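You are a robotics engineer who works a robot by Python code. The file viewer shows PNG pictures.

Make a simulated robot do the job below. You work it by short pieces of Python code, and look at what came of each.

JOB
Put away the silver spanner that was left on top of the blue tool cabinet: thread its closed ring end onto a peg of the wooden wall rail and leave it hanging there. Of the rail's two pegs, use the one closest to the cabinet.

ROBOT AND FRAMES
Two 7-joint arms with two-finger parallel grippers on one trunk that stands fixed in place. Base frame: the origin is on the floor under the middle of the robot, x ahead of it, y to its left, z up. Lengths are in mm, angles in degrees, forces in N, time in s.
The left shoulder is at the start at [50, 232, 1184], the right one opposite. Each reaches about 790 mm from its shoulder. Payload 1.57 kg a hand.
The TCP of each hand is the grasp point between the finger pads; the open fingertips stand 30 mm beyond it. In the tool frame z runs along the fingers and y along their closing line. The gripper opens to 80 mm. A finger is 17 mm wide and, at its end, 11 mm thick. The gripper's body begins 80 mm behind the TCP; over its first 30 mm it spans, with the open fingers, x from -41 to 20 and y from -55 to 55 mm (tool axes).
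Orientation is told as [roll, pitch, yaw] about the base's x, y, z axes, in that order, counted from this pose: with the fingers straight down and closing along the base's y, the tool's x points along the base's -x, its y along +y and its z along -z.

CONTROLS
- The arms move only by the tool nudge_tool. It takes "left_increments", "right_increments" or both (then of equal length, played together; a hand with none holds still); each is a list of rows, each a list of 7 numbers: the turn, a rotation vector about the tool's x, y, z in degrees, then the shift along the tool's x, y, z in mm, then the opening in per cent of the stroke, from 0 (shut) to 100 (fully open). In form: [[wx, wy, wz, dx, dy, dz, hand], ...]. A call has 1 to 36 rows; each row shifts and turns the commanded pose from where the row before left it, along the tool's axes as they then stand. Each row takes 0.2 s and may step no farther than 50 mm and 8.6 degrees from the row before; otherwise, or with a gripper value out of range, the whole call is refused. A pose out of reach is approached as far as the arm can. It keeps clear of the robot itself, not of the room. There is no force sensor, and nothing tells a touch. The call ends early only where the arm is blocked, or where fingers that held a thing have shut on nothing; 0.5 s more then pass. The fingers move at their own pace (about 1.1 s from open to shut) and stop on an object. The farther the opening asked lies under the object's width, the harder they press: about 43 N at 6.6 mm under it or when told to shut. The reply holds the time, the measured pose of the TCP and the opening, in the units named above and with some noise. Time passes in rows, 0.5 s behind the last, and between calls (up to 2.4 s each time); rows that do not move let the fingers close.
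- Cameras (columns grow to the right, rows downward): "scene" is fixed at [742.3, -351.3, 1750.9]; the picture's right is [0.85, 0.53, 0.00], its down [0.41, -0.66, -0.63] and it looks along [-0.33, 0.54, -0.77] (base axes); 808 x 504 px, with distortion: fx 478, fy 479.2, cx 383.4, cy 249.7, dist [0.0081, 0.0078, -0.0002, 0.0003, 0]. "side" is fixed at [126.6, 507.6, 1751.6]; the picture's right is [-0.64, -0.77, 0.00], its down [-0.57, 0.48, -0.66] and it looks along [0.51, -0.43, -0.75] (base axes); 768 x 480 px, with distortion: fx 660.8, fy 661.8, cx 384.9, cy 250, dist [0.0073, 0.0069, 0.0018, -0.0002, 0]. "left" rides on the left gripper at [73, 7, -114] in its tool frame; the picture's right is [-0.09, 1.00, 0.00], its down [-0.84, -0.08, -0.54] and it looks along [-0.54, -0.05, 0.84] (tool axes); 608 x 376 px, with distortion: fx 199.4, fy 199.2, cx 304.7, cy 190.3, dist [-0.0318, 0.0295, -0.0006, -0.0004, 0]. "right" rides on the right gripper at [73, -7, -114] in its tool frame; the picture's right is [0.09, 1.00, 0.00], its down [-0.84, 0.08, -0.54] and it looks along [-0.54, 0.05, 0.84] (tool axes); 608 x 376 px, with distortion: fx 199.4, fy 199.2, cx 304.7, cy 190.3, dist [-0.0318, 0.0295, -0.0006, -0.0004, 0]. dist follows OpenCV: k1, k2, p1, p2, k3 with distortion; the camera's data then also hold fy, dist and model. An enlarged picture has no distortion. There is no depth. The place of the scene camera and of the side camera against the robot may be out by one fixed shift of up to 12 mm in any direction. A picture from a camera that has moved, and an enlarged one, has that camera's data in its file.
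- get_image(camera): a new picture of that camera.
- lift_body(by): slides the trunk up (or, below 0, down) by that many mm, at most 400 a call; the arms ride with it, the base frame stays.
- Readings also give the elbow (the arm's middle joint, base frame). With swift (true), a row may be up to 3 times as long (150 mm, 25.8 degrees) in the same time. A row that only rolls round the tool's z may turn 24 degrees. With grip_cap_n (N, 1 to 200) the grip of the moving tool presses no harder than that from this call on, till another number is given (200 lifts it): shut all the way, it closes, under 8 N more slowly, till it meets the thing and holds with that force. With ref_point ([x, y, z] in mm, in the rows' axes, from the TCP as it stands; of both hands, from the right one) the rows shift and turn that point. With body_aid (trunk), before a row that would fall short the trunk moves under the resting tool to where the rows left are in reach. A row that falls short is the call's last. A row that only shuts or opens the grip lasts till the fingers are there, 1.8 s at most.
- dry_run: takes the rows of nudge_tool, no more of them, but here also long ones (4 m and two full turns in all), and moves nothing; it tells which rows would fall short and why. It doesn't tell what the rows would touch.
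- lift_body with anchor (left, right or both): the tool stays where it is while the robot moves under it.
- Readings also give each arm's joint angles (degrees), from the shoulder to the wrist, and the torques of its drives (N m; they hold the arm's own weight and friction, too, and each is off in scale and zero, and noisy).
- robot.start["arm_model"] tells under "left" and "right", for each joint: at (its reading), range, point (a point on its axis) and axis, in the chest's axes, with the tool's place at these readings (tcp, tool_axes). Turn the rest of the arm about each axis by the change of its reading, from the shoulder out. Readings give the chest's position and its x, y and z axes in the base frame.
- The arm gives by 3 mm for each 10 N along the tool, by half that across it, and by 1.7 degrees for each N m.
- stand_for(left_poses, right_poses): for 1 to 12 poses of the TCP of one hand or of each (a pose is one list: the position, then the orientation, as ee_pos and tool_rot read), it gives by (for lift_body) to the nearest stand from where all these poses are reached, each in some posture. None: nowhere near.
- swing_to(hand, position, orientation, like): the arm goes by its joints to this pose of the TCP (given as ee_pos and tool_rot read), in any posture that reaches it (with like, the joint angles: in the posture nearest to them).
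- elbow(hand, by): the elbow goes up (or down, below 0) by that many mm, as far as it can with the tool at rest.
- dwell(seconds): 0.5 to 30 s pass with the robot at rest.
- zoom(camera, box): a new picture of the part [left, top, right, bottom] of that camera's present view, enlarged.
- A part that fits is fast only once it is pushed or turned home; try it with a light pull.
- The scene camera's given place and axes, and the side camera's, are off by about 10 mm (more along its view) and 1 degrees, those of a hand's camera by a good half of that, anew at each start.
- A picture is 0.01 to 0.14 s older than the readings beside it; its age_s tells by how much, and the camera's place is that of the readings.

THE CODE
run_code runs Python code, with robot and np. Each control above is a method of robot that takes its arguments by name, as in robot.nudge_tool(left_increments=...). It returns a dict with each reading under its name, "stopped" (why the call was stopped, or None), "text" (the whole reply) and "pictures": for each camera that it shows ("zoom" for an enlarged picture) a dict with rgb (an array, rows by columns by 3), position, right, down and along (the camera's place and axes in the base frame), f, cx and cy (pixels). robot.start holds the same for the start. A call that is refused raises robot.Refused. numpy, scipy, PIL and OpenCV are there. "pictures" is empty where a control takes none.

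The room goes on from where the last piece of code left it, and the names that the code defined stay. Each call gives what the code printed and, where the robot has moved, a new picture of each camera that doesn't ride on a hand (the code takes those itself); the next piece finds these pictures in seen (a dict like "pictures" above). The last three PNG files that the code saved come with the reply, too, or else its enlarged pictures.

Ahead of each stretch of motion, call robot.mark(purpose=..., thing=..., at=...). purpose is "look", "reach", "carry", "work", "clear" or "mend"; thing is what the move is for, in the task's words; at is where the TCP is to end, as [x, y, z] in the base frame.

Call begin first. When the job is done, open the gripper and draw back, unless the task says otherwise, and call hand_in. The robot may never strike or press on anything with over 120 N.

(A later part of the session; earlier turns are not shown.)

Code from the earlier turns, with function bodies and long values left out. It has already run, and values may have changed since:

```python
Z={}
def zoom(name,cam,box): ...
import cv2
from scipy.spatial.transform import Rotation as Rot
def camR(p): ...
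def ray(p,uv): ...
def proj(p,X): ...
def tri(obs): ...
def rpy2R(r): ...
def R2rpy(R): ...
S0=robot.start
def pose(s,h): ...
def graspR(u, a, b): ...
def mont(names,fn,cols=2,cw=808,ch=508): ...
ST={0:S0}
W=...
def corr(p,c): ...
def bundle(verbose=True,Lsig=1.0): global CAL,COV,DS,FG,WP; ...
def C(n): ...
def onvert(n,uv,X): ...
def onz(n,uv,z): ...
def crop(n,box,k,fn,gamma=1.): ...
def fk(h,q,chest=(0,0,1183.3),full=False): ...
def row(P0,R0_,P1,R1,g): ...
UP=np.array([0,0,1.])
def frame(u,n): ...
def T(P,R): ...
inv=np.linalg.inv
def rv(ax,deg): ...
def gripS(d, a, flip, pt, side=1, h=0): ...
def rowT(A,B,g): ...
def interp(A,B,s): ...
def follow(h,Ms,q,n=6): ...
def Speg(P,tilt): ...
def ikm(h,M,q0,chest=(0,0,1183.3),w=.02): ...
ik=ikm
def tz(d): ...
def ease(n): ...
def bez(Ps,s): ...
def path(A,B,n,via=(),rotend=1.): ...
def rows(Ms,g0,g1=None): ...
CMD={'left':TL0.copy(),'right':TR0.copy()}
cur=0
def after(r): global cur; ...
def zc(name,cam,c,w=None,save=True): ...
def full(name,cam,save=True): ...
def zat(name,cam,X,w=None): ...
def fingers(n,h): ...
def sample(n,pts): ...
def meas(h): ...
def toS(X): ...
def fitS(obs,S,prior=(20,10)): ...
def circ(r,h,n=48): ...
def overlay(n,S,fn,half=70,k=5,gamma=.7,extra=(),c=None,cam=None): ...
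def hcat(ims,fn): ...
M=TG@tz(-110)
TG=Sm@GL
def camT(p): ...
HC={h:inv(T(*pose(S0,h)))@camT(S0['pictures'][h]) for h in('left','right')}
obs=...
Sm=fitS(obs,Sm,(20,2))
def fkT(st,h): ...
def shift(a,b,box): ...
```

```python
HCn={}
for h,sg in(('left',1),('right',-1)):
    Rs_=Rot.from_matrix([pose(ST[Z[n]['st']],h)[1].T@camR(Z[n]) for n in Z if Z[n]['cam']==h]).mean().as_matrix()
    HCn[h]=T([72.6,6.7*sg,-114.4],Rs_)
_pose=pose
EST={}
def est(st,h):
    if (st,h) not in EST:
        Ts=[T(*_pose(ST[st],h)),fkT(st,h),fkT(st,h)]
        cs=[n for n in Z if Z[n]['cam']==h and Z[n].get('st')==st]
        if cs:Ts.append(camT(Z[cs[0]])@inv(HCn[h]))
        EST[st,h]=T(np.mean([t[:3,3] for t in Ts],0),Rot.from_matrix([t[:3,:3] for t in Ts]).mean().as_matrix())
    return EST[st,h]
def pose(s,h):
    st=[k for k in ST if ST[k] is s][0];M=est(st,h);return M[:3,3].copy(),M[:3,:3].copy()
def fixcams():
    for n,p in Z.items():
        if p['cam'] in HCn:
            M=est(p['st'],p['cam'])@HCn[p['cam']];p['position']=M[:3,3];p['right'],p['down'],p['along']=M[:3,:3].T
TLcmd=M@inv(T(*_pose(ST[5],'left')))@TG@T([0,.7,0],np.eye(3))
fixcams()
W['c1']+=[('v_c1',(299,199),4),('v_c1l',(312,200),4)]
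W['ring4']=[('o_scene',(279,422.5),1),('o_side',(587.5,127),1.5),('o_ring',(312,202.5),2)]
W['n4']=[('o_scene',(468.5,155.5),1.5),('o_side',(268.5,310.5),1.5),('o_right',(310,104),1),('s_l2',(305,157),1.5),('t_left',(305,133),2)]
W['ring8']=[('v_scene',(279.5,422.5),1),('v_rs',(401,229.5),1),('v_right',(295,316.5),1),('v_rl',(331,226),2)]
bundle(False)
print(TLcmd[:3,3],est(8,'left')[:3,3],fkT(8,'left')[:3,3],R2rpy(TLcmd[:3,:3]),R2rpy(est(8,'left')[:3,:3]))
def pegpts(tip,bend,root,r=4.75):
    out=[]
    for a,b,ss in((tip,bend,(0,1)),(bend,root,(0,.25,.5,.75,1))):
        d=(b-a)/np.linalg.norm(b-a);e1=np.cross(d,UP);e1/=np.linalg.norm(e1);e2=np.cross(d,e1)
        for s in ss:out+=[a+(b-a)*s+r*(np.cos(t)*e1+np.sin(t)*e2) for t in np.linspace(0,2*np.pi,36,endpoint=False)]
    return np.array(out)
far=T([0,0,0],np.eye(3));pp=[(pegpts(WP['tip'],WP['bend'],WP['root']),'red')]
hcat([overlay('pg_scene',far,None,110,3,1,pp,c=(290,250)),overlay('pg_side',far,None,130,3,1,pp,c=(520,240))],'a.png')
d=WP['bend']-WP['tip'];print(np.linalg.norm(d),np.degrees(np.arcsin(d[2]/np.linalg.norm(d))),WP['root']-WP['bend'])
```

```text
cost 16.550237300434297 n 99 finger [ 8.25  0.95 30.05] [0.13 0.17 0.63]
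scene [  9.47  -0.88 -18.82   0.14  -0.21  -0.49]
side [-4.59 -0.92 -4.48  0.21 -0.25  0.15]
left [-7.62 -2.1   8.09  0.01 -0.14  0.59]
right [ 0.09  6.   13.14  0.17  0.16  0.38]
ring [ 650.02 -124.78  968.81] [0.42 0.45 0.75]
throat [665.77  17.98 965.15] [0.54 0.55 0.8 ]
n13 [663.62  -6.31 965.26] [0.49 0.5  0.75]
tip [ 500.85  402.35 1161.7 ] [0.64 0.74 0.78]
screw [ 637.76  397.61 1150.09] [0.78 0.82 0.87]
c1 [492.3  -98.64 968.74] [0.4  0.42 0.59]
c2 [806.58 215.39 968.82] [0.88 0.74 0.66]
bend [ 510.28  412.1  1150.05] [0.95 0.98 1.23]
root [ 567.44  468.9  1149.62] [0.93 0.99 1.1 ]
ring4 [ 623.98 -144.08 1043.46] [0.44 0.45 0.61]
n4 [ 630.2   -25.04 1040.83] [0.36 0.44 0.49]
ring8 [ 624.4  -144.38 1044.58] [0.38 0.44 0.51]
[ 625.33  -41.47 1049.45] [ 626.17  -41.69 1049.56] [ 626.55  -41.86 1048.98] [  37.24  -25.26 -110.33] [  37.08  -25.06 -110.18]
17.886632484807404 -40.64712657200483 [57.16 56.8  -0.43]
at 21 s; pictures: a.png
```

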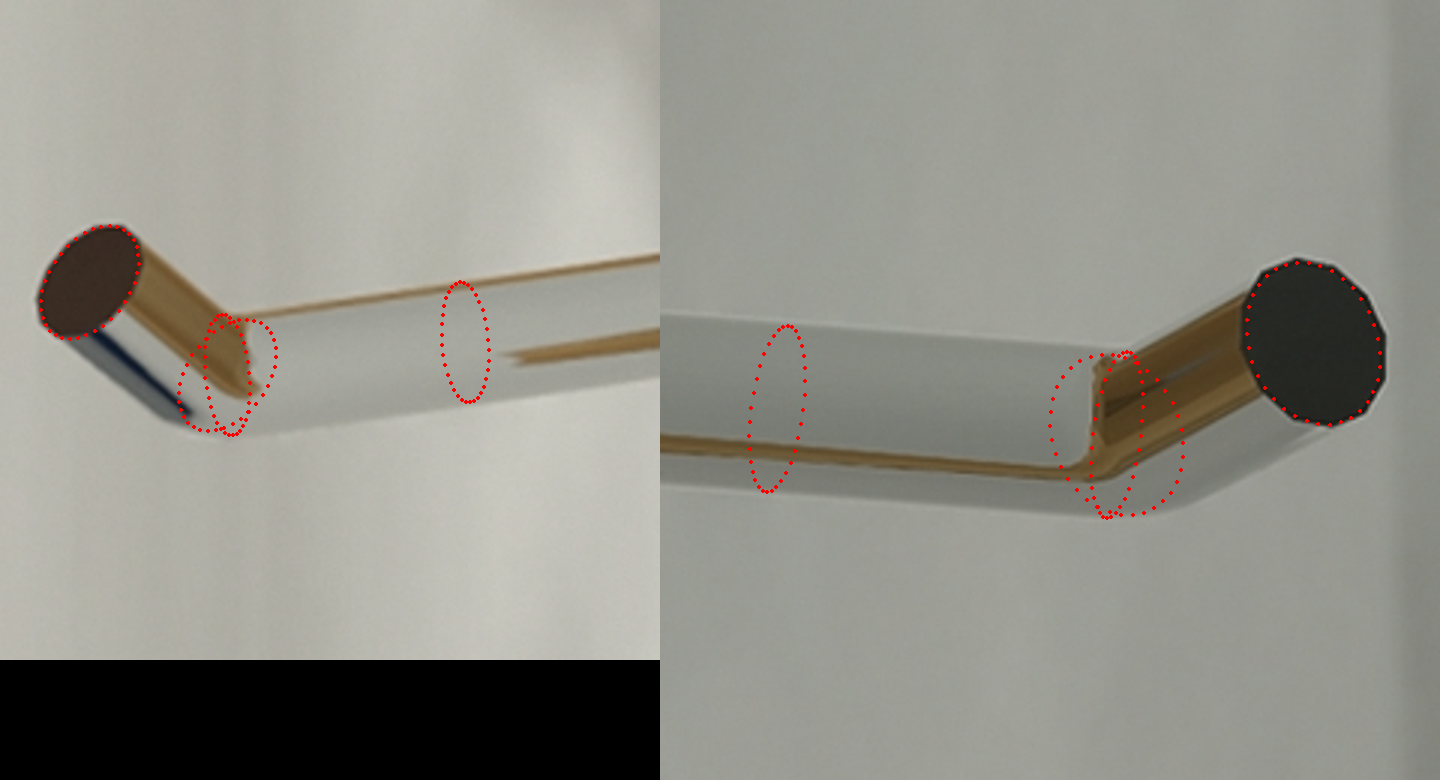

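```python
obs=[('v_scene','ring',(279.5,422.5),1),('v_rs','ring',(401,229.5),1),('v_right','n13',(314.5,83),1.5),('v_left','n13',(320,137.5),3),('v_right','ring',(295,316.5),1.5),('v_rl','ring',(331,226),3)]
Sm=fitS(obs,Sm,(20,1.5))
TL8=est(8,'left');GLa=inv(Sm)@TL8;print(inv(GLa).round(3))
hcat([overlay('v_scene',Sm,None,45,5),overlay('v_rs',Sm,None,75,3),overlay('v_rr',Sm,None,90,2),overlay('v_rl',Sm,None,100,2)],'a.png')
AX=WP['root']-WP['bend'];AX[2]=0;AX/=np.linalg.norm(AX);LAT=np.cross(UP,AX)
BEND=WP['bend'].copy();TIP=WP['tip'].copy();DT=(BEND-TIP)/np.linalg.norm(BEND-TIP);LT=np.linalg.norm(BEND-TIP)
RP=np.concatenate([circ(6.95,h,24) for h in np.linspace(-4.5,4.5,7)])
def segd(P,a,b):
    t=np.clip((P-a)@(b-a)/np.dot(b-a,b-a),0,1);return np.linalg.norm(P-a-t[:,None]*(b-a),axis=1)
def clear(S):
    P=(S@RP.T).T[:,:3];return min(segd(P,TIP,BEND).min(),segd(P,BEND,BEND+80*AX).min())-4.75
def Spath(s):
    # s: arc length from the bend
    t=np.clip((s+9)/18,0,1);tilt=38*(1-t*t*(3-2*t))
    P=BEND+(DT*s if s<0 else AX*s)
    P=P+rv(LAT,20)@UP*0.7*max(0,1-abs(s)/4.5)
    return Speg(P,tilt)
print([(s,round(clear(Spath(s)),2)) for s in range(-24,13,2)])
Tpre=Spath(-LT-4.5-12)@GLa
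def wrist(M_): return (M_@tz(-210))[:3,3]
print(Tpre[:3,3],wrist(Tpre),wrist(TL8),np.degrees(Rot.from_matrix(TL8[:3,:3].T@Tpre[:3,:3]).magnitude()))
Ms=path(TL8,Tpre,30,via=[TL8[:3,3]+[-20,110,90],Tpre[:3,3]+[20,-110,25]])
q=np.array(ST[8]['left_joint angles'])
for M_ in Ms[::2]:
    S=M_@inv(GLa);q,e=ik('left',M_,q);print(M_[:3,3].round(0),'ring',S[:3,3].round(0),'d tip',round(np.linalg.norm(S[:3,3]-TIP)),'end',(S@[-165,0,0,1])[:3].round(0),'wr',wrist(M_).round(0),q.round(0),round(e,1))
rr=rows(Ms,0)
ex=[Tpre]+[Spath(s)@GLa for s in(-9,0,9,40)]
print(robot.dry_run(left_increments=rr+rows(ex,0))['text'])
```

```text
fit [ 0.13 -0.15 -0.42 -0.01  0.11  0.64] sd [0.2  0.2  0.26 1.5  0.31 0.23] res [-0.   0.6 -0.1  0.   0.8 -0.5 -0.5 -0.4  0.5 -0.2 -0.6  0.6]
[[ -0.87  -0.01  -0.49 -83.56]
 [ -0.     1.    -0.01  -0.51]
 [  0.49  -0.    -0.87  60.7 ]
 [  0.     0.     0.     1.  ]]
[(-24, np.float64(2.09)), (-22, np.float64(1.97)), (-20, np.float64(1.97)), (-18, np.float64(1.97)), (-16, np.float64(1.97)), (-14, np.float64(1.97)), (-12, np.float64(1.97)), (-10, np.float64(1.97)), (-8, np.float64(1.95)), (-6, np.float64(1.74)), (-4, np.float64(1.4)), (-2, np.float64(1.12)), (0, np.float64(0.71)), (2, np.float64(0.96)), (4, np.float64(1.24)), (6, np.float64(1.89)), (8, np.float64(2.17)), (10, np.float64(2.2)), (12, np.float64(2.2))]
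[ 440.74  342.58 1098.64] [ 292.89  196.63 1129.31] [ 531.82   68.61 1201.33] 129.17708039894623
[ 626.  -42. 1050.] ring [ 627. -145. 1041.] d tip 574 end [ 636.   20. 1039.] wr [ 532.   69. 1201.] [ 78.  10. -64.  66.  68. -62. -52.] 0.0
[ 625.  -37. 1053.] ring [ 629. -140. 1046.] d tip 570 end [ 633.   24. 1042.] wr [ 527.   72. 1202.] [ 77.  11. -64.  68.  67. -62. -50.] 0.0
[ 622.  -25. 1062.] ring [ 633. -128. 1058.] d tip 556 end [ 626.   37. 1049.] wr [ 513.   83. 1205.] [ 76.  15. -63.  74.  63. -61. -42.] 0.0
[ 616.   -6. 1074.] ring [ 637. -107. 1077.] d tip 534 end [ 614.   55. 1058.] wr [ 490.   98. 1207.] [ 74.  19. -62.  83.  56. -61. -32.] 0.0
[ 605.   21. 1088.] ring [ 640.  -76. 1099.] d tip 502 end [ 596.   80. 1067.] wr [ 460.  115. 1206.] [ 71.  24. -60.  93.  47. -63. -19.] 0.0
[ 590.   53. 1100.] ring [ 638.  -36. 1121.] d tip 461 end [ 573.  108. 1073.] wr [ 424.  132. 1202.] [ 67.  29. -57. 104.  36. -66.  -5.] 0.0
[ 569.   90. 1109.] ring [ 630.   13. 1142.] d tip 411 end [ 545.  139. 1077.] wr [ 386.  147. 1194.] [ 61.  34. -53. 115.  25. -72.   7.] 0.0
[ 546.  130. 1116.] ring [ 617.   69. 1160.] d tip 353 end [ 516.  170. 1076.] wr [ 349.  159. 1183.] [ 55.  37. -50. 124.  14. -78.  19.] 0.0
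[ 521.  171. 1118.] ring [ 599.  130. 1172.] d tip 290 end [ 488.  201. 1073.] wr [ 318.  168. 1171.] [ 49.  40. -48. 131.   3. -86.  29.] 0.0
[ 498.  211. 1117.] ring [ 577.  190. 1180.] d tip 226 end [ 463.  230. 1068.] wr [ 295.  175. 1159.] [ 42.  40. -44. 136.  -8. -92.  35.] 0.0
[ 477.  248. 1115.] ring [ 554.  247. 1183.] d tip 166 end [ 443.  256. 1062.] wr [ 281.  180. 1148.] [ 27.  31. -31. 139. -23. -94.  29.] 0.0
[ 461.  280. 1110.] ring [ 533.  297. 1183.] d tip 112 end [ 430.  278. 1055.] wr [ 277.  185. 1140.] [ 19.  22. -23. 140. -34. -92.  27.] 0.0
[ 451.  307. 1106.] ring [ 516.  338. 1180.] d tip 68 end [ 423.  297. 1050.] wr [ 279.  189. 1134.] [ 15.  17. -19. 140. -41. -91.  29.] 0.0
[ 445.  326. 1102.] ring [ 503.  368. 1176.] d tip 37 end [ 420.  310. 1046.] wr [ 285.  193. 1131.] [ 14.  14. -17. 138. -46. -90.  32.] 0.0
[ 442.  338. 1100.] ring [ 495.  387. 1174.] d tip 20 end [ 420.  319. 1043.] wr [ 290.  196. 1130.] [ 14.  13. -15. 137. -48. -90.  34.] 0.0
[ 441.  343. 1099.] ring [ 492.  393. 1172.] d tip 17 end [ 420.  322. 1042.] wr [ 293.  197. 1129.] [ 14.  12. -15. 137. -49. -90.  35.] 0.0
rows 30 max deg 6.4 max mm 24.0
rows 4 max deg 19.0 max mm 42.9
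every row is in reach
at 21 s; pictures: scene, side, a.png
```

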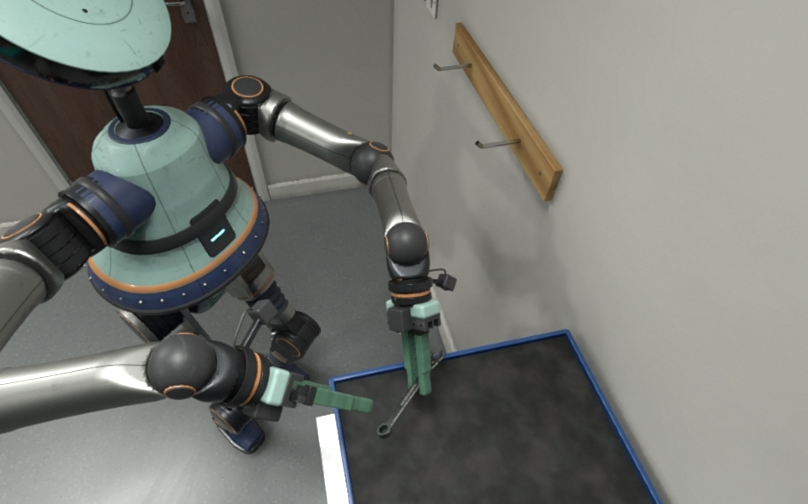

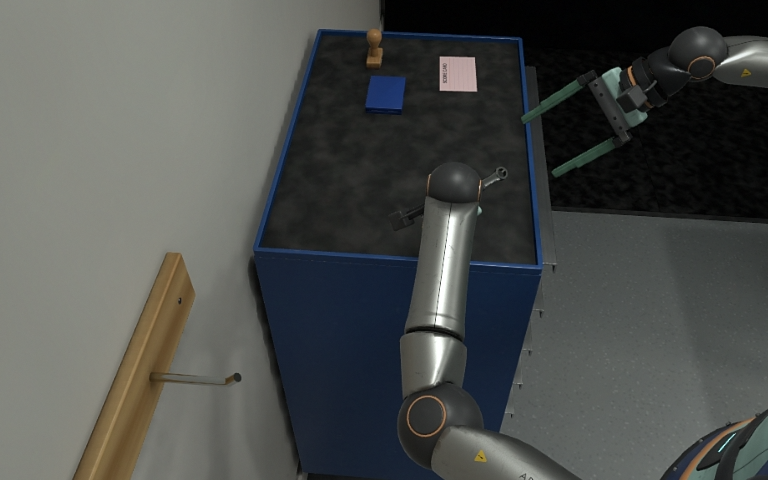

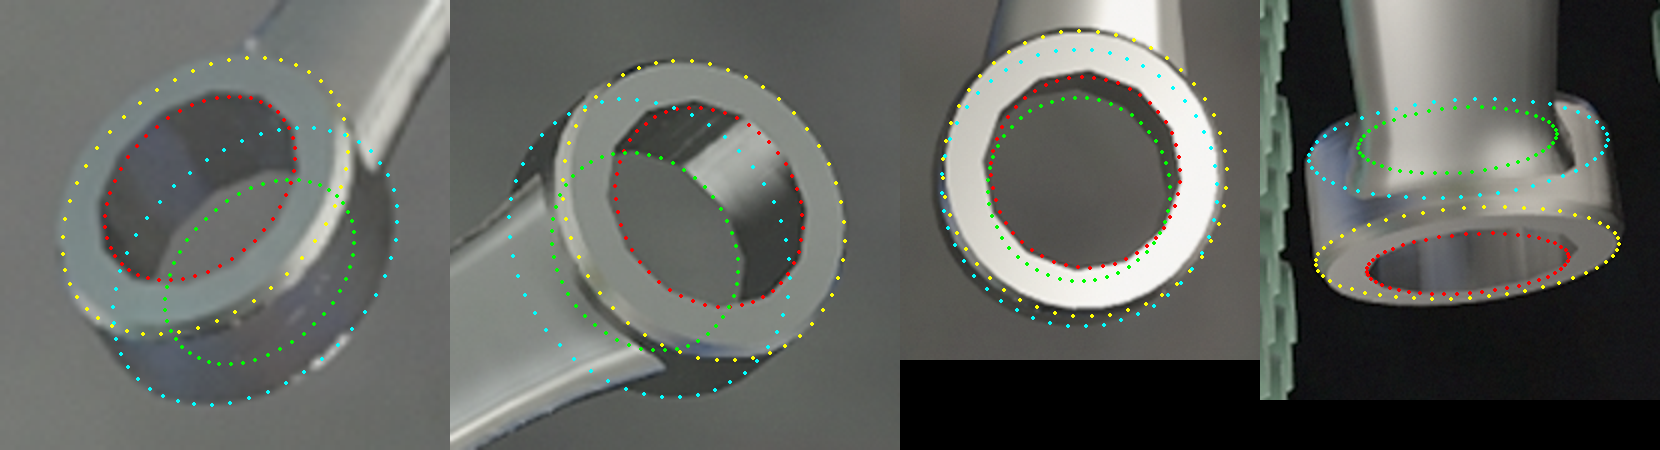

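```python
Ms=path(TL8,Tpre,26,via=[TL8[:3,3]+[-20,110,90],Tpre[:3,3]+[20,-110,25]])
rr=rows(Ms,0)
Tend=Spath(40)@GLa
robot.mark(purpose='carry',thing='silver spanner to the peg closest to the cabinet',at=[float(v) for v in Tend[:3,3]])
r=robot.nudge_tool(left_increments=rr);CMD['left']=Tpre;after(r)
def look(tag,X):
    zat(tag+'_sc','scene',X,100);zat(tag+'_sd','side',X,96);zat(tag+'_l','left',X,90);fixcams()
    Se=est(cur,'left')@inv(GLa);Sc=CMD['left']@inv(GLa)
    print('ring est',Se[:3,3],'cmd',Sc[:3,3],'fk',(fkT(cur,'left')@inv(GLa))[:3,3])
    for n in('_sc','_sd','_l'):print(n,'ring top',proj(C(tag+n),(Se@[0,0,4.5,1])[:3]),'tip',proj(C(tag+n),TIP))
    return Se
Se=look('p1',TIP-DT*8)
```

```text
rows 26 max deg 7.4 max mm 27.7
state 9 stopped: None
clock: 26.8
left_ee_pos: [440.7, 342.5, 1095.7]
left_tool_rot: [-4.6, -81.8, 49.1]
left_finger_gap: 13.4
left_joint angles: [27.9, 40.9, -35.5, 136.6, -32.7, -111.0, 60.5]
left_joint torques: [7.26, 4.28, 3.6, 2.95, -0.97, 0.51, 0.01]
left_elbow: [171.7, 415.3, 988.3]
right_ee_pos: [559.7, -171.3, 1141.6]
right_tool_rot: [39.8, 23.8, -73.0]
right_finger_gap: 79.5
right_joint angles: [116.4, 52.0, -106.0, 96.4, -73.4, 48.1, -55.6]
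right_joint torques: [10.92, -1.95, 5.65, -0.78, 0.25, -0.64, -0.02]
right_elbow: [233.6, -451.8, 1267.3]
left joints allow a turn about the tool's z of: [240.0, -140.0]
trunk travel left (down, up): [-352.0, 91.0]
chest position: [-1.3, -1.1, 1184.4]
chest axes: [[1.0, 0.0, -0.0001], [0.0, 1.0, 0.0], [0.0001, 0.0, 1.0]]
left err [-0.72 -0.87 -2.25] [-0.14 -0.28 -0.2 ]
right err [-2.2  -0.18 -0.09] [-0.1   0.21 -0.08]
ring est [ 491.24  392.48 1170.32] cmd [ 492.14  393.35 1172.45] fk [ 490.98  392.11 1170.59]
_sc ring top [369.07 243.43] tip [428.49 270.92]
_sd ring top [465.45 227.97] tip [346.48 265.75]
_l ring top [311.97 258.47] tip [304.41 145.59]
at 27 s; pictures: scene, side, p1_sc.png, p1_sd.png, p1_l.png
```

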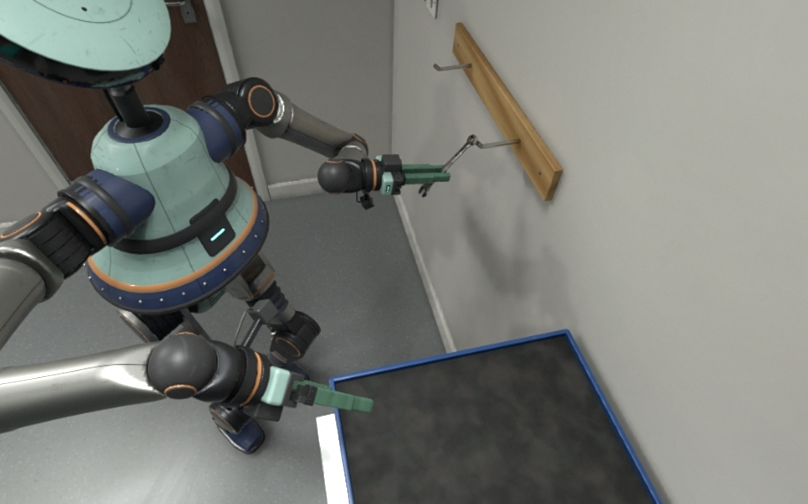

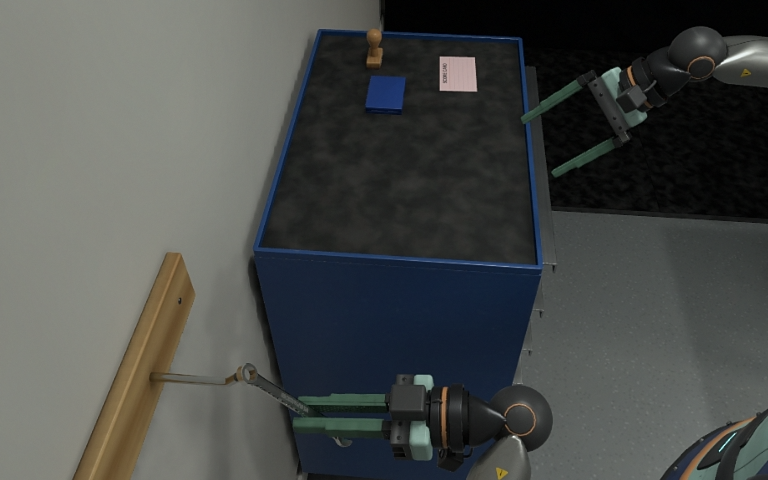

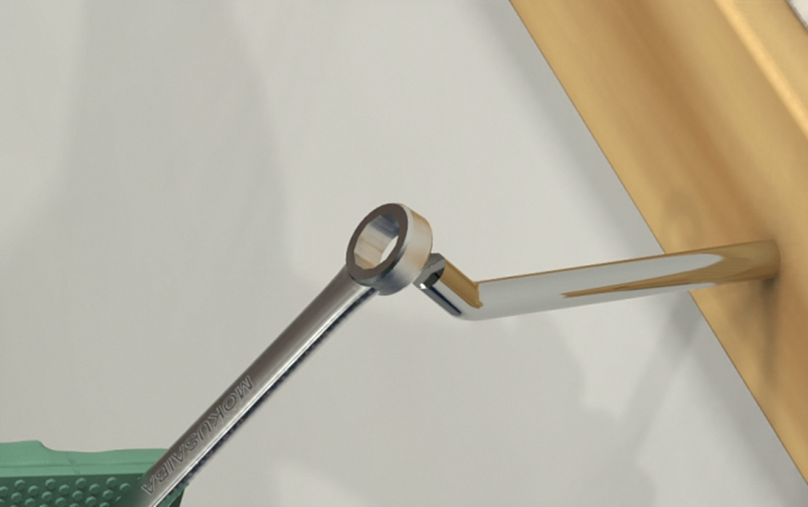

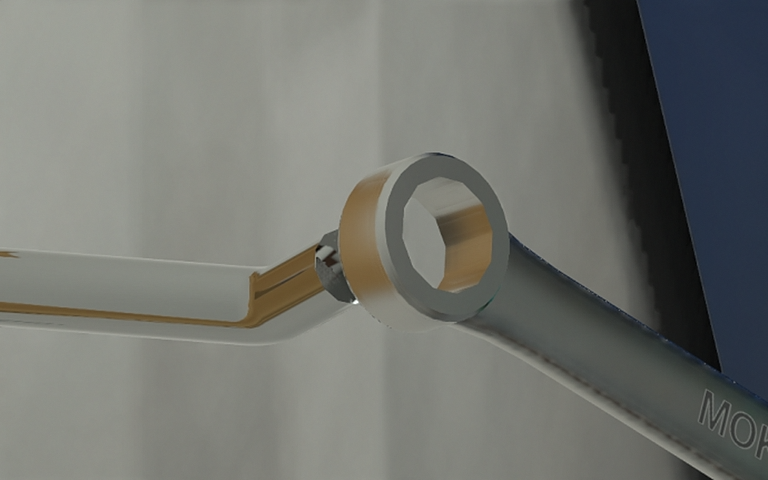

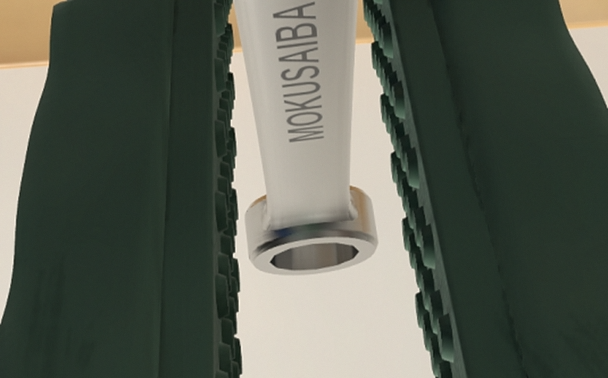

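```python
def fitR(obs,Se):
    X,e=tri([(C(n),uv) for n,uv in obs]);S=Se.copy();S[:3,3]=X-4.5*Se[:3,2];print('tri err',e,'shift',S[:3,3]-Se[:3,3]);return S
def report(S):
    d=S[:3,3]-BEND;nt=np.cross(DT,LAT)
    print('tip frame: along %.2f up %.2f lat %.2f | peg frame: along %.2f up %.2f | tilt %.1f yaw %.1f roll %.1f clear %.2f'%(d@DT,d@nt,d@LAT,d@AX,d[2],np.degrees(np.arcsin(S[2,2])),np.degrees(np.arcsin(S[:3,2]@LAT)),np.degrees(np.arcsin(S[:3,0]@LAT)),clear(S)))
S9=fitR([('p1_sc',(377,242)),('p1_sd',(447.5,235))],Se);report(S9)
pp=[(pegpts(TIP,BEND,BEND+80*AX),'blue')]
hcat([overlay('p1_sc',S9,None,70,5,1,pp),overlay('p1_sd',S9,None,120,3,1,pp)],'a.png')
print(robot.get_image(camera='scene').keys())
print([(k,v) for k,v in Z['p1_sd'].items() if k in('age_s',)])
```

```text
tri err [0.1 0.1] shift [ 1.07  2.22 -0.61]
tip frame: along -31.78 up -1.38 lat 0.33 | peg frame: along -25.02 up 19.67 | tilt 37.9 yaw 0.3 roll 0.1 clear 6.50
dict_keys(['stopped', 'text', 'taken', 'pictures'])
[('age_s', 0.031)]
at 27 s; pictures: a.png
```

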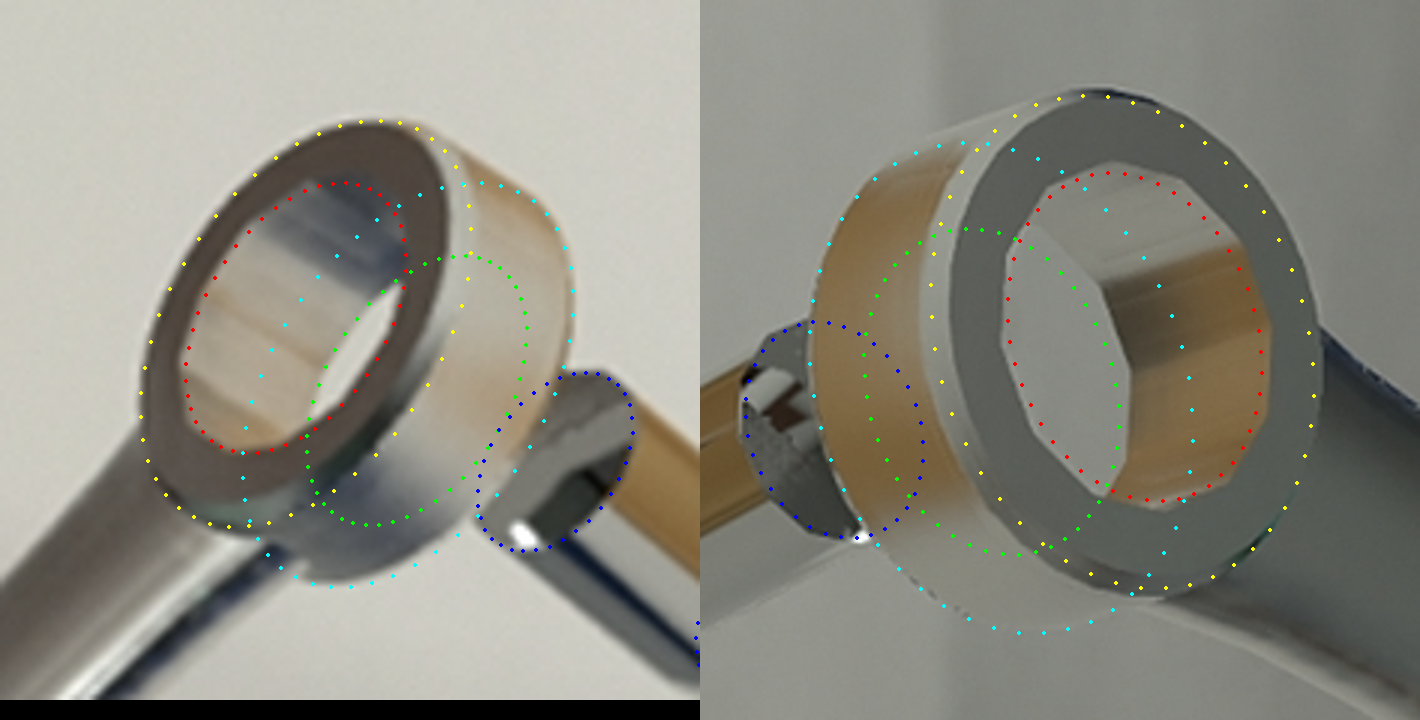

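```python
NB=rv(LAT,20)@UP
def Spath(s):
    t=np.clip((s+9)/18,0,1);tilt=39*(1-t*t*(3-2*t))
    P=BEND+(DT*s if s<0 else AX*s)
    P=P+NB*1.15*max(0,1-abs(s)/7)**2
    return Speg(P,tilt)
print([(s,float(round(clear(Spath(s)),2))) for s in range(-10,11,1)])
def Trel(S_now,Ss):
    return [S@GLa for S in [S_now]+Ss]
Ss=[interp(S9,Spath(-25),.35),Spath(-25),Spath(-20.5),Spath(-16),Spath(-12.5),Spath(-10)]
rr=rows(Trel(S9,Ss),0)
r=robot.nudge_tool(left_increments=rr);CMD['left']=Ss[-1]@GLa;after(r)
Se=look('p2',BEND-DT*8)
```

```text
[(-10, 2.05), (-9, 2.05), (-8, 2.03), (-7, 1.95), (-6, 1.79), (-5, 1.56), (-4, 1.39), (-3, 1.22), (-2, 1.13), (-1, 1.07), (0, 1.05), (1, 1.1), (2, 1.18), (3, 1.26), (4, 1.39), (5, 1.61), (6, 1.92), (7, 2.09), (8, 2.17), (9, 2.2), (10, 2.2)]
rows 6 max deg 0.8 max mm 4.5
state 10 stopped: None
clock: 28.3
left_ee_pos: [453.0, 353.7, 1085.0]
left_tool_rot: [-2.3, -80.5, 46.8]
left_finger_gap: 13.4
left_joint angles: [20.7, 33.9, -25.4, 133.9, -35.9, -102.6, 54.0]
left_joint torques: [7.44, 3.24, 3.48, 3.27, -0.8, 0.66, -0.05]
left_elbow: [153.7, 390.5, 956.5]
right_ee_pos: [559.6, -171.3, 1141.3]
right_tool_rot: [39.8, 23.8, -73.0]
right_finger_gap: 79.5
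right_joint angles: [116.5, 51.9, -105.9, 96.4, -73.4, 48.2, -55.6]
right_joint torques: [11.62, -2.03, 5.91, -1.22, 0.35, -0.59, -0.05]
right_elbow: [233.6, -451.8, 1267.3]
left joints allow a turn about the tool's z of: [250.0, -130.0]
trunk travel left (down, up): [-352.0, 91.0]
chest position: [-0.1, 0.8, 1183.7]
chest axes: [[1.0, 0.0, -0.0001], [0.0, 1.0, -0.0001], [0.0001, 0.0001, 1.0]]
left err [-0.08 -0.4   1.23] [-0.11  0.08 -0.11]
right err [-1.55  1.67  0.24] [-0.14  0.14  0.  ]
ring est [ 505.13  406.29 1157.63] cmd [ 505.01  406.65 1156.57] fk [ 504.93  406.78 1157.73]
_sc ring top [388.66 246.29] tip [380.25 243.01]
_sd ring top [418.65 220.24] tip [434.35 218.03]
_l ring top [312.   217.81] tip [314.45 232.09]
at 28 s; pictures: scene, side, p2_sc.png, p2_sd.png, p2_l.png
```

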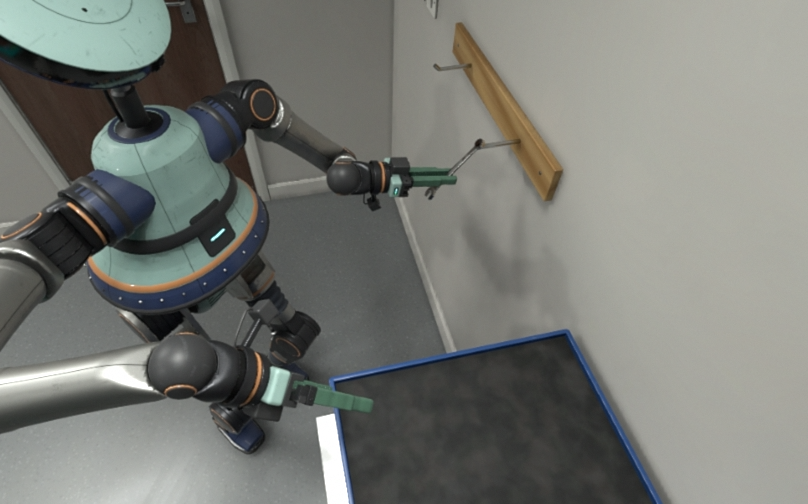

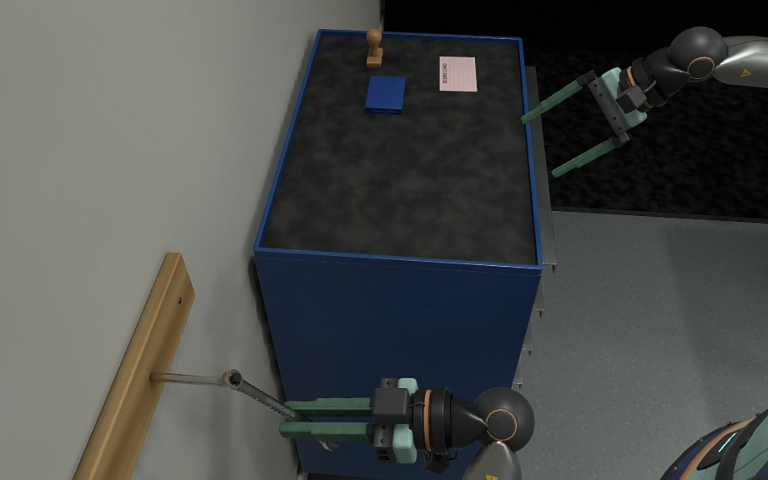

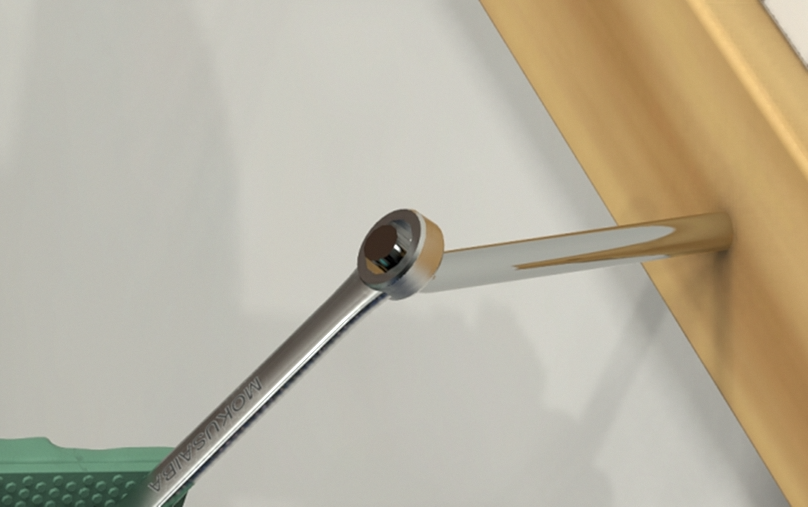

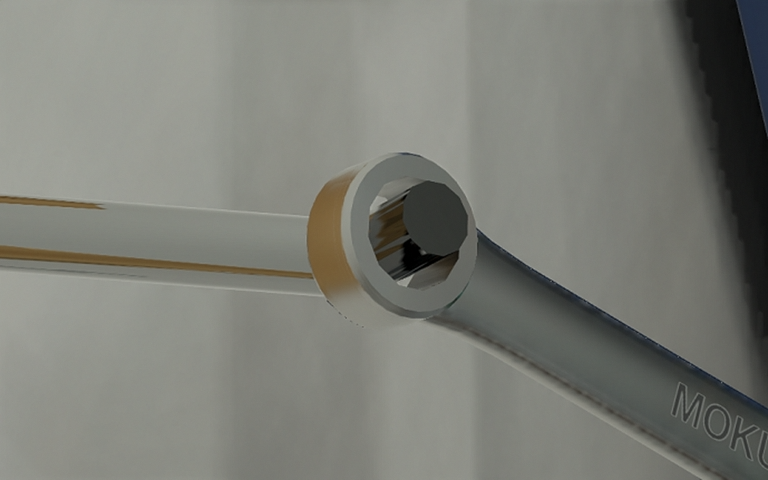

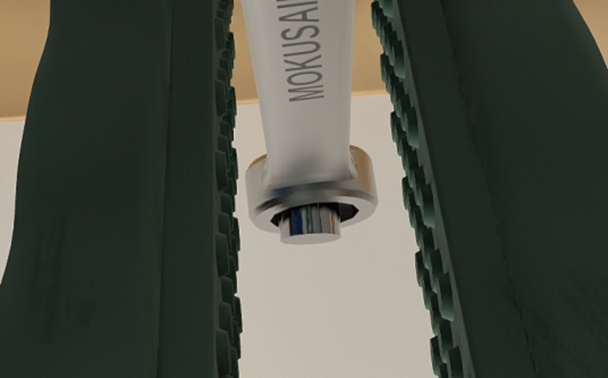

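```python
S10=fitR([('p2_sc',(389,248)),('p2_sd',(414.5,233.5))],Se);report(S10)
hcat([overlay('p2_sc',S10,None,70,5,1,pp),overlay('p2_sd',S10,None,120,3,1,pp)],'a.png')
print(tri([(C('p2_sc'),(380.5,243)),(C('p2_sd'),(435.5,218))]),TIP)
```

```text
tri err [0.09 0.09] shift [-0.32  1.21 -1.49]
tip frame: along -9.36 up -0.02 lat 0.60 | peg frame: along -7.12 up 6.08 | tilt 39.1 yaw 0.1 roll -0.0 clear 1.38
(array([ 500.84,  402.28, 1161.71]), array([0.09, 0.09])) [ 500.85  402.35 1161.7 ]
at 28 s; pictures: a.png
```

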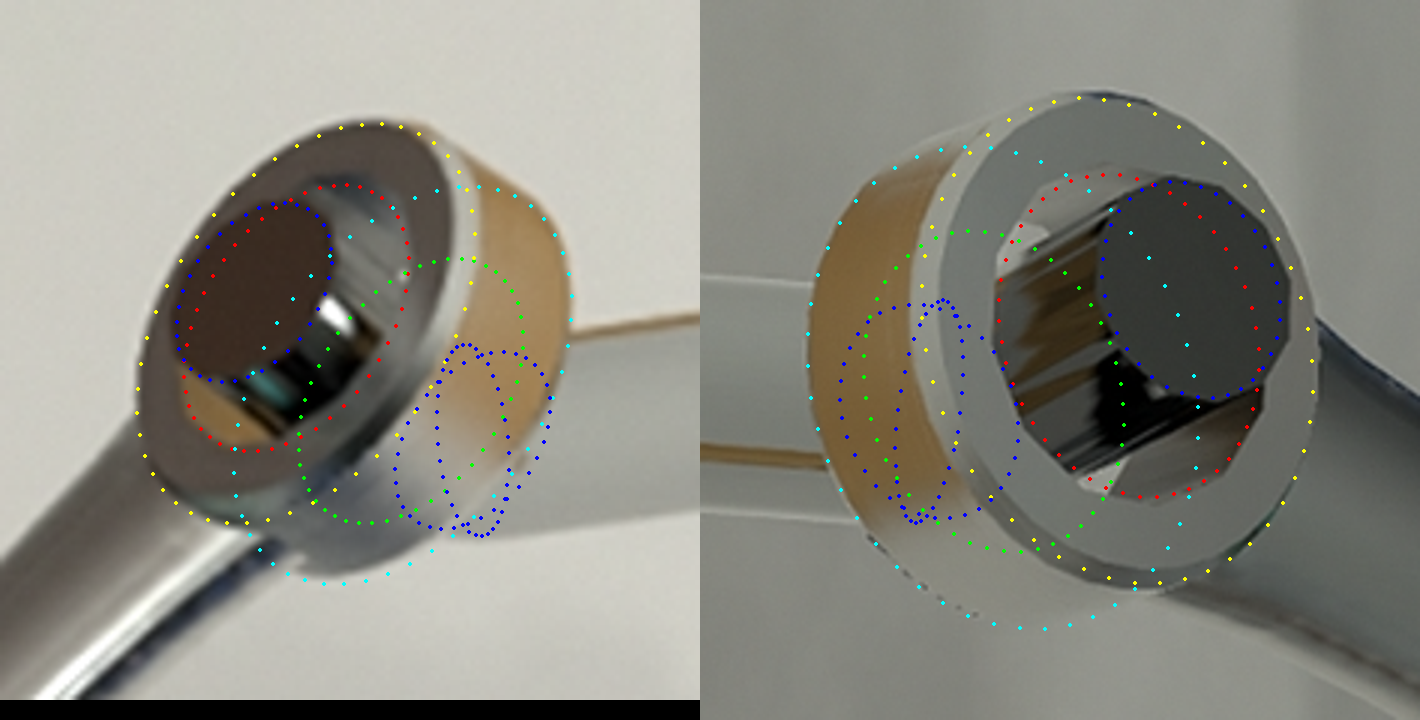

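```python
sv=[-8,-6.5,-5.2,-4.1,-3.1,-2.2,-1.3,-.45,.45,1.3,2.2,3.1,4.1,5.2,6.5,8.2,10.5,13]
Ss=[Spath(s) for s in sv]
rr=rows(Trel(S10,Ss),0)
d=robot.dry_run(left_increments=rr+rows([Ss[-1]@GLa,Spath(45)@GLa],0))['text'];print(d);assert 'every row' in d
r=robot.nudge_tool(left_increments=rr);CMD['left']=Ss[-1]@GLa;after(r)
Se=look('p3',BEND+AX*10)
```

```text
rows 18 max deg 2.9 max mm 6.1
rows 1 max deg 0.0 max mm 32.0
every row is in reach
state 11 stopped: None
clock: 32.2
left_ee_pos: [510.3, 411.3, 1049.5]
left_tool_rot: [-179.7, -60.7, -135.5]
left_finger_gap: 13.4
left_joint angles: [16.3, 41.1, -34.5, 98.0, -77.6, -78.3, 98.5]
left_joint torques: [8.47, 5.03, 4.38, 3.87, -0.92, -0.1, -0.05]
left_elbow: [130.1, 417.5, 966.4]
right_ee_pos: [559.7, -171.3, 1141.5]
right_tool_rot: [39.8, 23.8, -73.0]
right_finger_gap: 79.5
right_joint angles: [116.5, 51.9, -105.9, 96.4, -73.4, 48.2, -55.6]
right_joint torques: [11.41, -2.24, 5.46, -1.03, 0.3, -0.62, -0.04]
right_elbow: [233.6, -451.8, 1267.3]
left joints allow a turn about the tool's z of: [280.0, -70.0]
trunk travel left (down, up): [-352.0, 91.0]
chest position: [-0.1, 0.8, 1183.8]
chest axes: [[1.0, 0.0, -0.0001], [0.0, 1.0, 0.0], [0.0001, 0.0, 1.0]]
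left err [-0.42 -1.49  2.18] [-0.16  0.23  0.23]
right err [-1.52  1.67  0.37] [-0.14  0.14  0.  ]
ring est [ 519.46  420.08 1152.18] cmd [ 519.5   421.26 1150.05] fk [ 519.68  420.33 1152.22]
_sc ring top [398.57 255.48] tip [323.45 234.81]
_sd ring top [400.02 232.25] tip [546.18 210.35]
_l ring top [305.2  204.21] tip [320.64 345.95]
at 32 s; pictures: scene, side, p3_sc.png, p3_sd.png, p3_l.png
```

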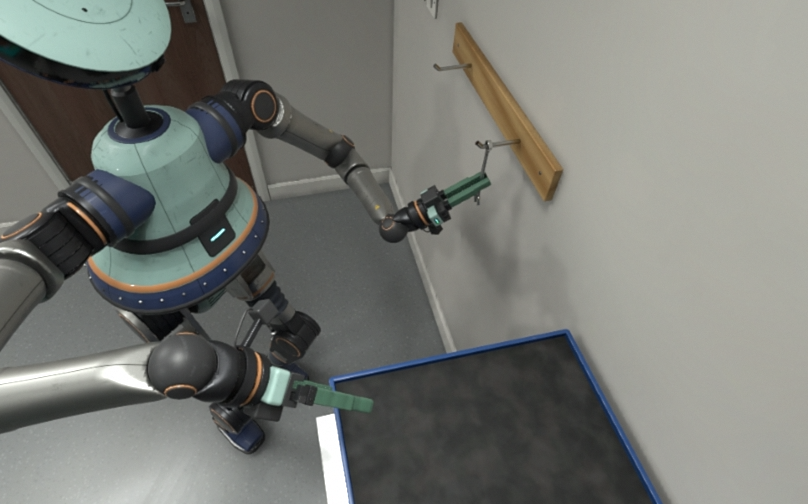

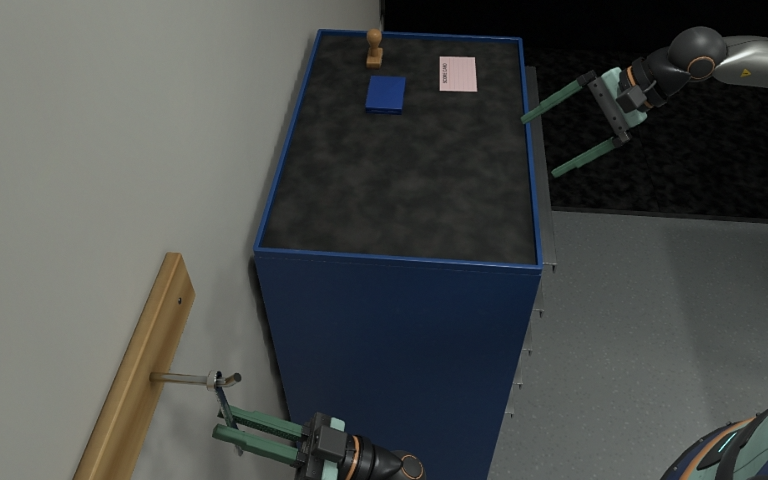

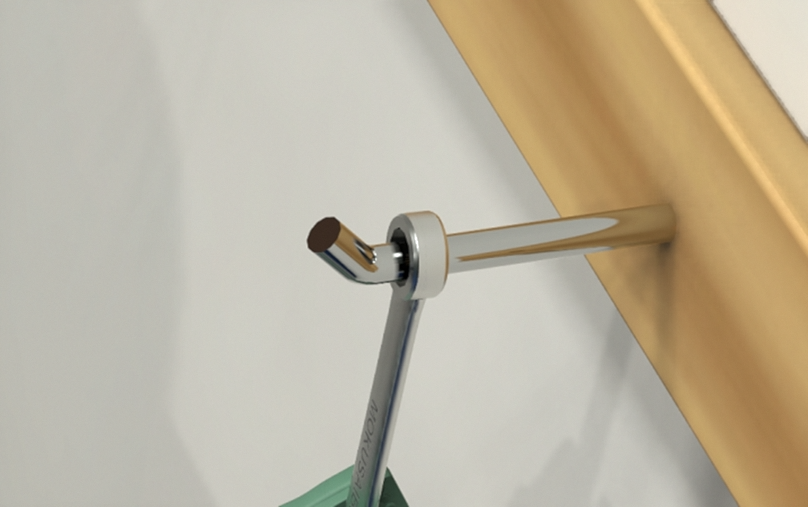

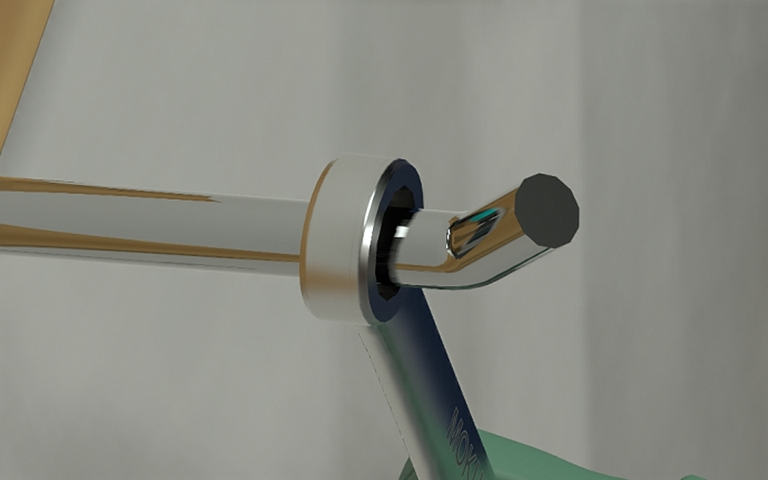

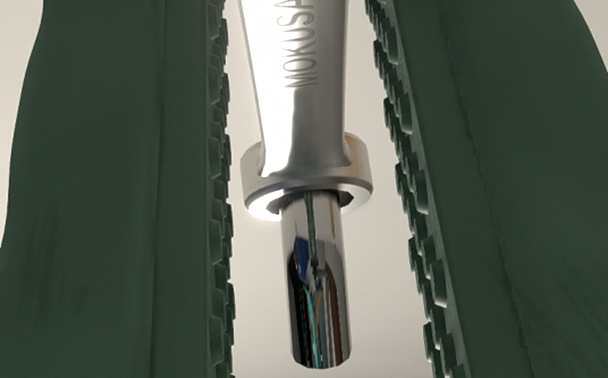

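```python
S11=fitR([('p3_sc',(400,258)),('p3_sd',(395.5,242))],Se);report(S11)
hcat([overlay('p3_sc',S11,None,70,5,1,pp),overlay('p3_sd',S11,None,120,3,1,pp)],'a.png')
M_=Spath(48)@GLa
for p_ in([8.5,0,30],[-8.5,0,30],[100,7,-110]):
    X=(M_@np.r_[p_,1])[:3];print(p_,'to rail face',80-(X-BEND)@AX,X[2])
```

```text
tri err [0.08 0.08] shift [ 0.11  1.01 -1.44]
tip frame: along 9.36 up 8.94 lat -0.17 | peg frame: along 12.93 up 0.68 | tilt 0.3 yaw -0.2 roll -0.0 clear 1.47
[8.5, 0, 30] to rail face 13.210351994222037 1054.8392037042602
[-8.5, 0, 30] to rail face 21.6077762419048 1069.6200492116914
[100, 7, -110] to rail face 89.69706245980989 906.10081212348
at 32 s; pictures: a.png
```

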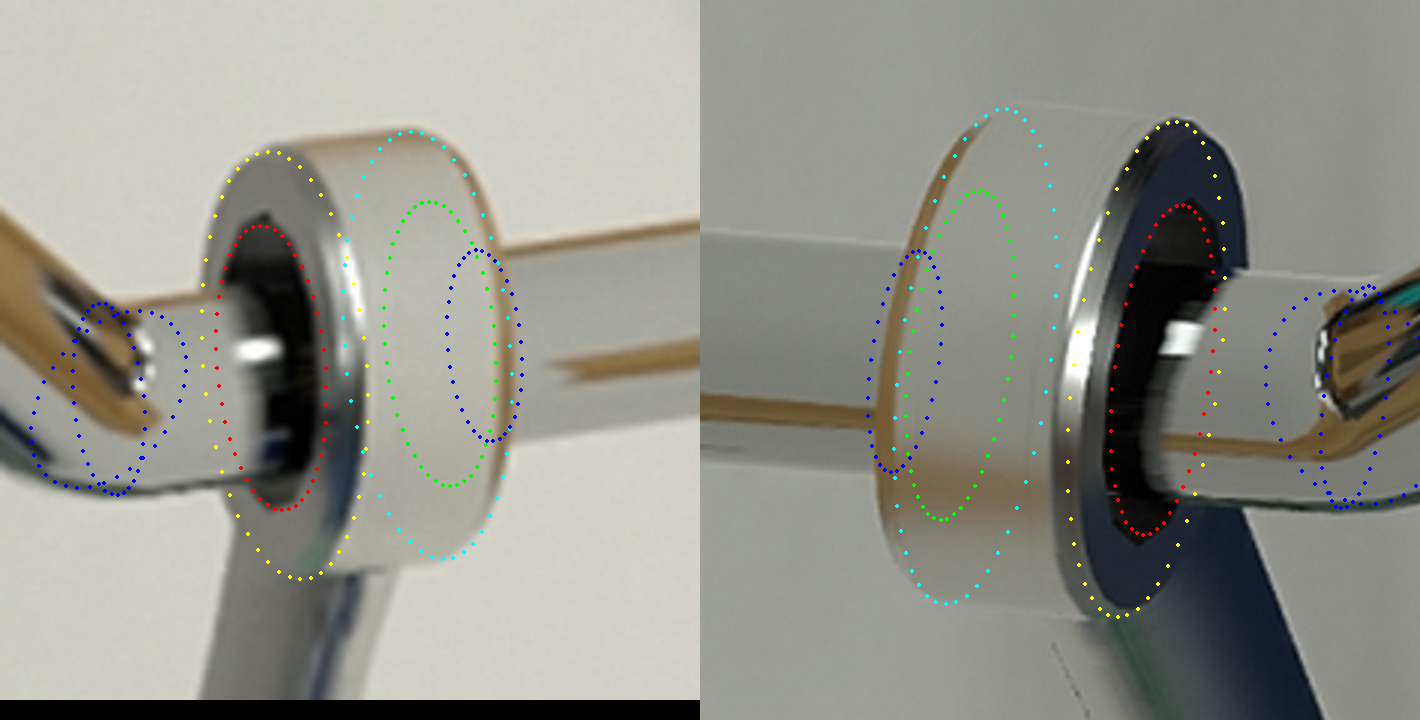

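```python
Ss=[]
for s,dz in((15,.3),(20,0),(27,-.1),(34,-.2),(41,-.4),(46,-1),(48,-1.8),(48,-2.3)):
    S=Spath(s);S[2,3]+=dz;Ss.append(S)
rr=rows(Trel(S11,Ss),0)
robot.mark(purpose='carry',thing='silver spanner onto the peg closest to the cabinet',at=[float(v) for v in (Ss[-1]@GLa)[:3,3]])
r=robot.nudge_tool(left_increments=rr);CMD['left']=Ss[-1]@GLa;after(r)
assert r['stopped'] is None and abs(r['left_finger_gap']-13.4)<1
TB=CMD['left'].copy();TB[:3,3]+=-AX*125+[0,0,-25]
robot.mark(purpose='clear',thing='silver spanner',at=[float(v) for v in TB[:3,3]])
r=robot.nudge_tool(left_increments=[[0,0,0,0,0,0,60]]);after(r)
zat('q_sc','scene',BEND+AX*48-[0,0,70],200);zat('q_sd','side',BEND+AX*48-[0,0,60],230);full('q_l','left')
rr=rows(path(CMD['left'],TB,8),60,100)
print(robot.dry_run(left_increments=rr)['text'])
```

```text
rows 8 max deg 0.4 max mm 7.0
state 12 stopped: None
clock: 34.0
left_ee_pos: [536.6, 436.3, 1046.7]
left_tool_rot: [-179.3, -60.2, -135.9]
left_finger_gap: 13.4
left_joint angles: [20.1, 40.7, -34.0, 90.1, -77.7, -74.5, 103.5]
left_joint torques: [9.2, 5.23, 4.11, 3.4, -0.93, -0.15, -0.02]
left_elbow: [143.8, 418.1, 969.7]
right_ee_pos: [559.5, -171.3, 1141.6]
right_tool_rot: [39.8, 23.8, -73.0]
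right_finger_gap: 79.5
right_joint angles: [116.5, 51.9, -105.9, 96.4, -73.4, 48.2, -55.6]
right_joint torques: [11.62, -1.98, 5.61, -1.18, 0.3, -0.64, -0.05]
right_elbow: [233.6, -451.8, 1267.3]
left joints allow a turn about the tool's z of: [280.0, -70.0]
trunk travel left (down, up): [-352.0, 91.0]
chest position: [-0.2, 0.8, 1183.8]
chest axes: [[1.0, 0.0, 0.0], [0.0, 1.0, -0.0001], [0.0, 0.0001, 1.0]]
left err [ 0.45 -1.41  1.92] [ 0.05 -0.27  0.19]
right err [-1.65  1.67  0.41] [-0.14  0.14  0.  ]
state 13 stopped: None
clock: 34.7
left_ee_pos: [536.4, 436.1, 1046.7]
left_tool_rot: [-179.2, -60.1, -136.4]
left_finger_gap: 47.5
left_joint angles: [20.5, 41.7, -35.5, 90.0, -77.0, -75.2, 104.4]
left_joint torques: [8.44, 5.23, 4.67, 3.59, -0.75, -0.16, -0.05]
left_elbow: [147.4, 420.1, 977.1]
right_ee_pos: [559.6, -171.4, 1141.4]
right_tool_rot: [39.8, 23.8, -73.0]
right_finger_gap: 79.5
right_joint angles: [116.4, 52.0, -106.0, 96.4, -73.4, 48.1, -55.6]
right_joint torques: [11.65, -1.82, 5.69, -1.08, 0.34, -0.61, -0.08]
right_elbow: [233.6, -451.8, 1267.3]
left joints allow a turn about the tool's z of: [280.0, -70.0]
trunk travel left (down, up): [-352.0, 91.0]
chest position: [-1.0, -0.6, 1184.4]
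chest axes: [[1.0, 0.0, 0.0], [0.0, 1.0, 0.0], [0.0, 0.0, 1.0]]
left err [-0.38 -2.14  0.83] [ 0.09 -0.27 -0.25]
right err [-2.03  0.12 -0.15] [-0.1   0.21 -0.08]
rows 8 max deg 0.0 max mm 23.4
every row is in reach
at 35 s; pictures: scene, side, q_sc.png, q_sd.png, q_l.png
```

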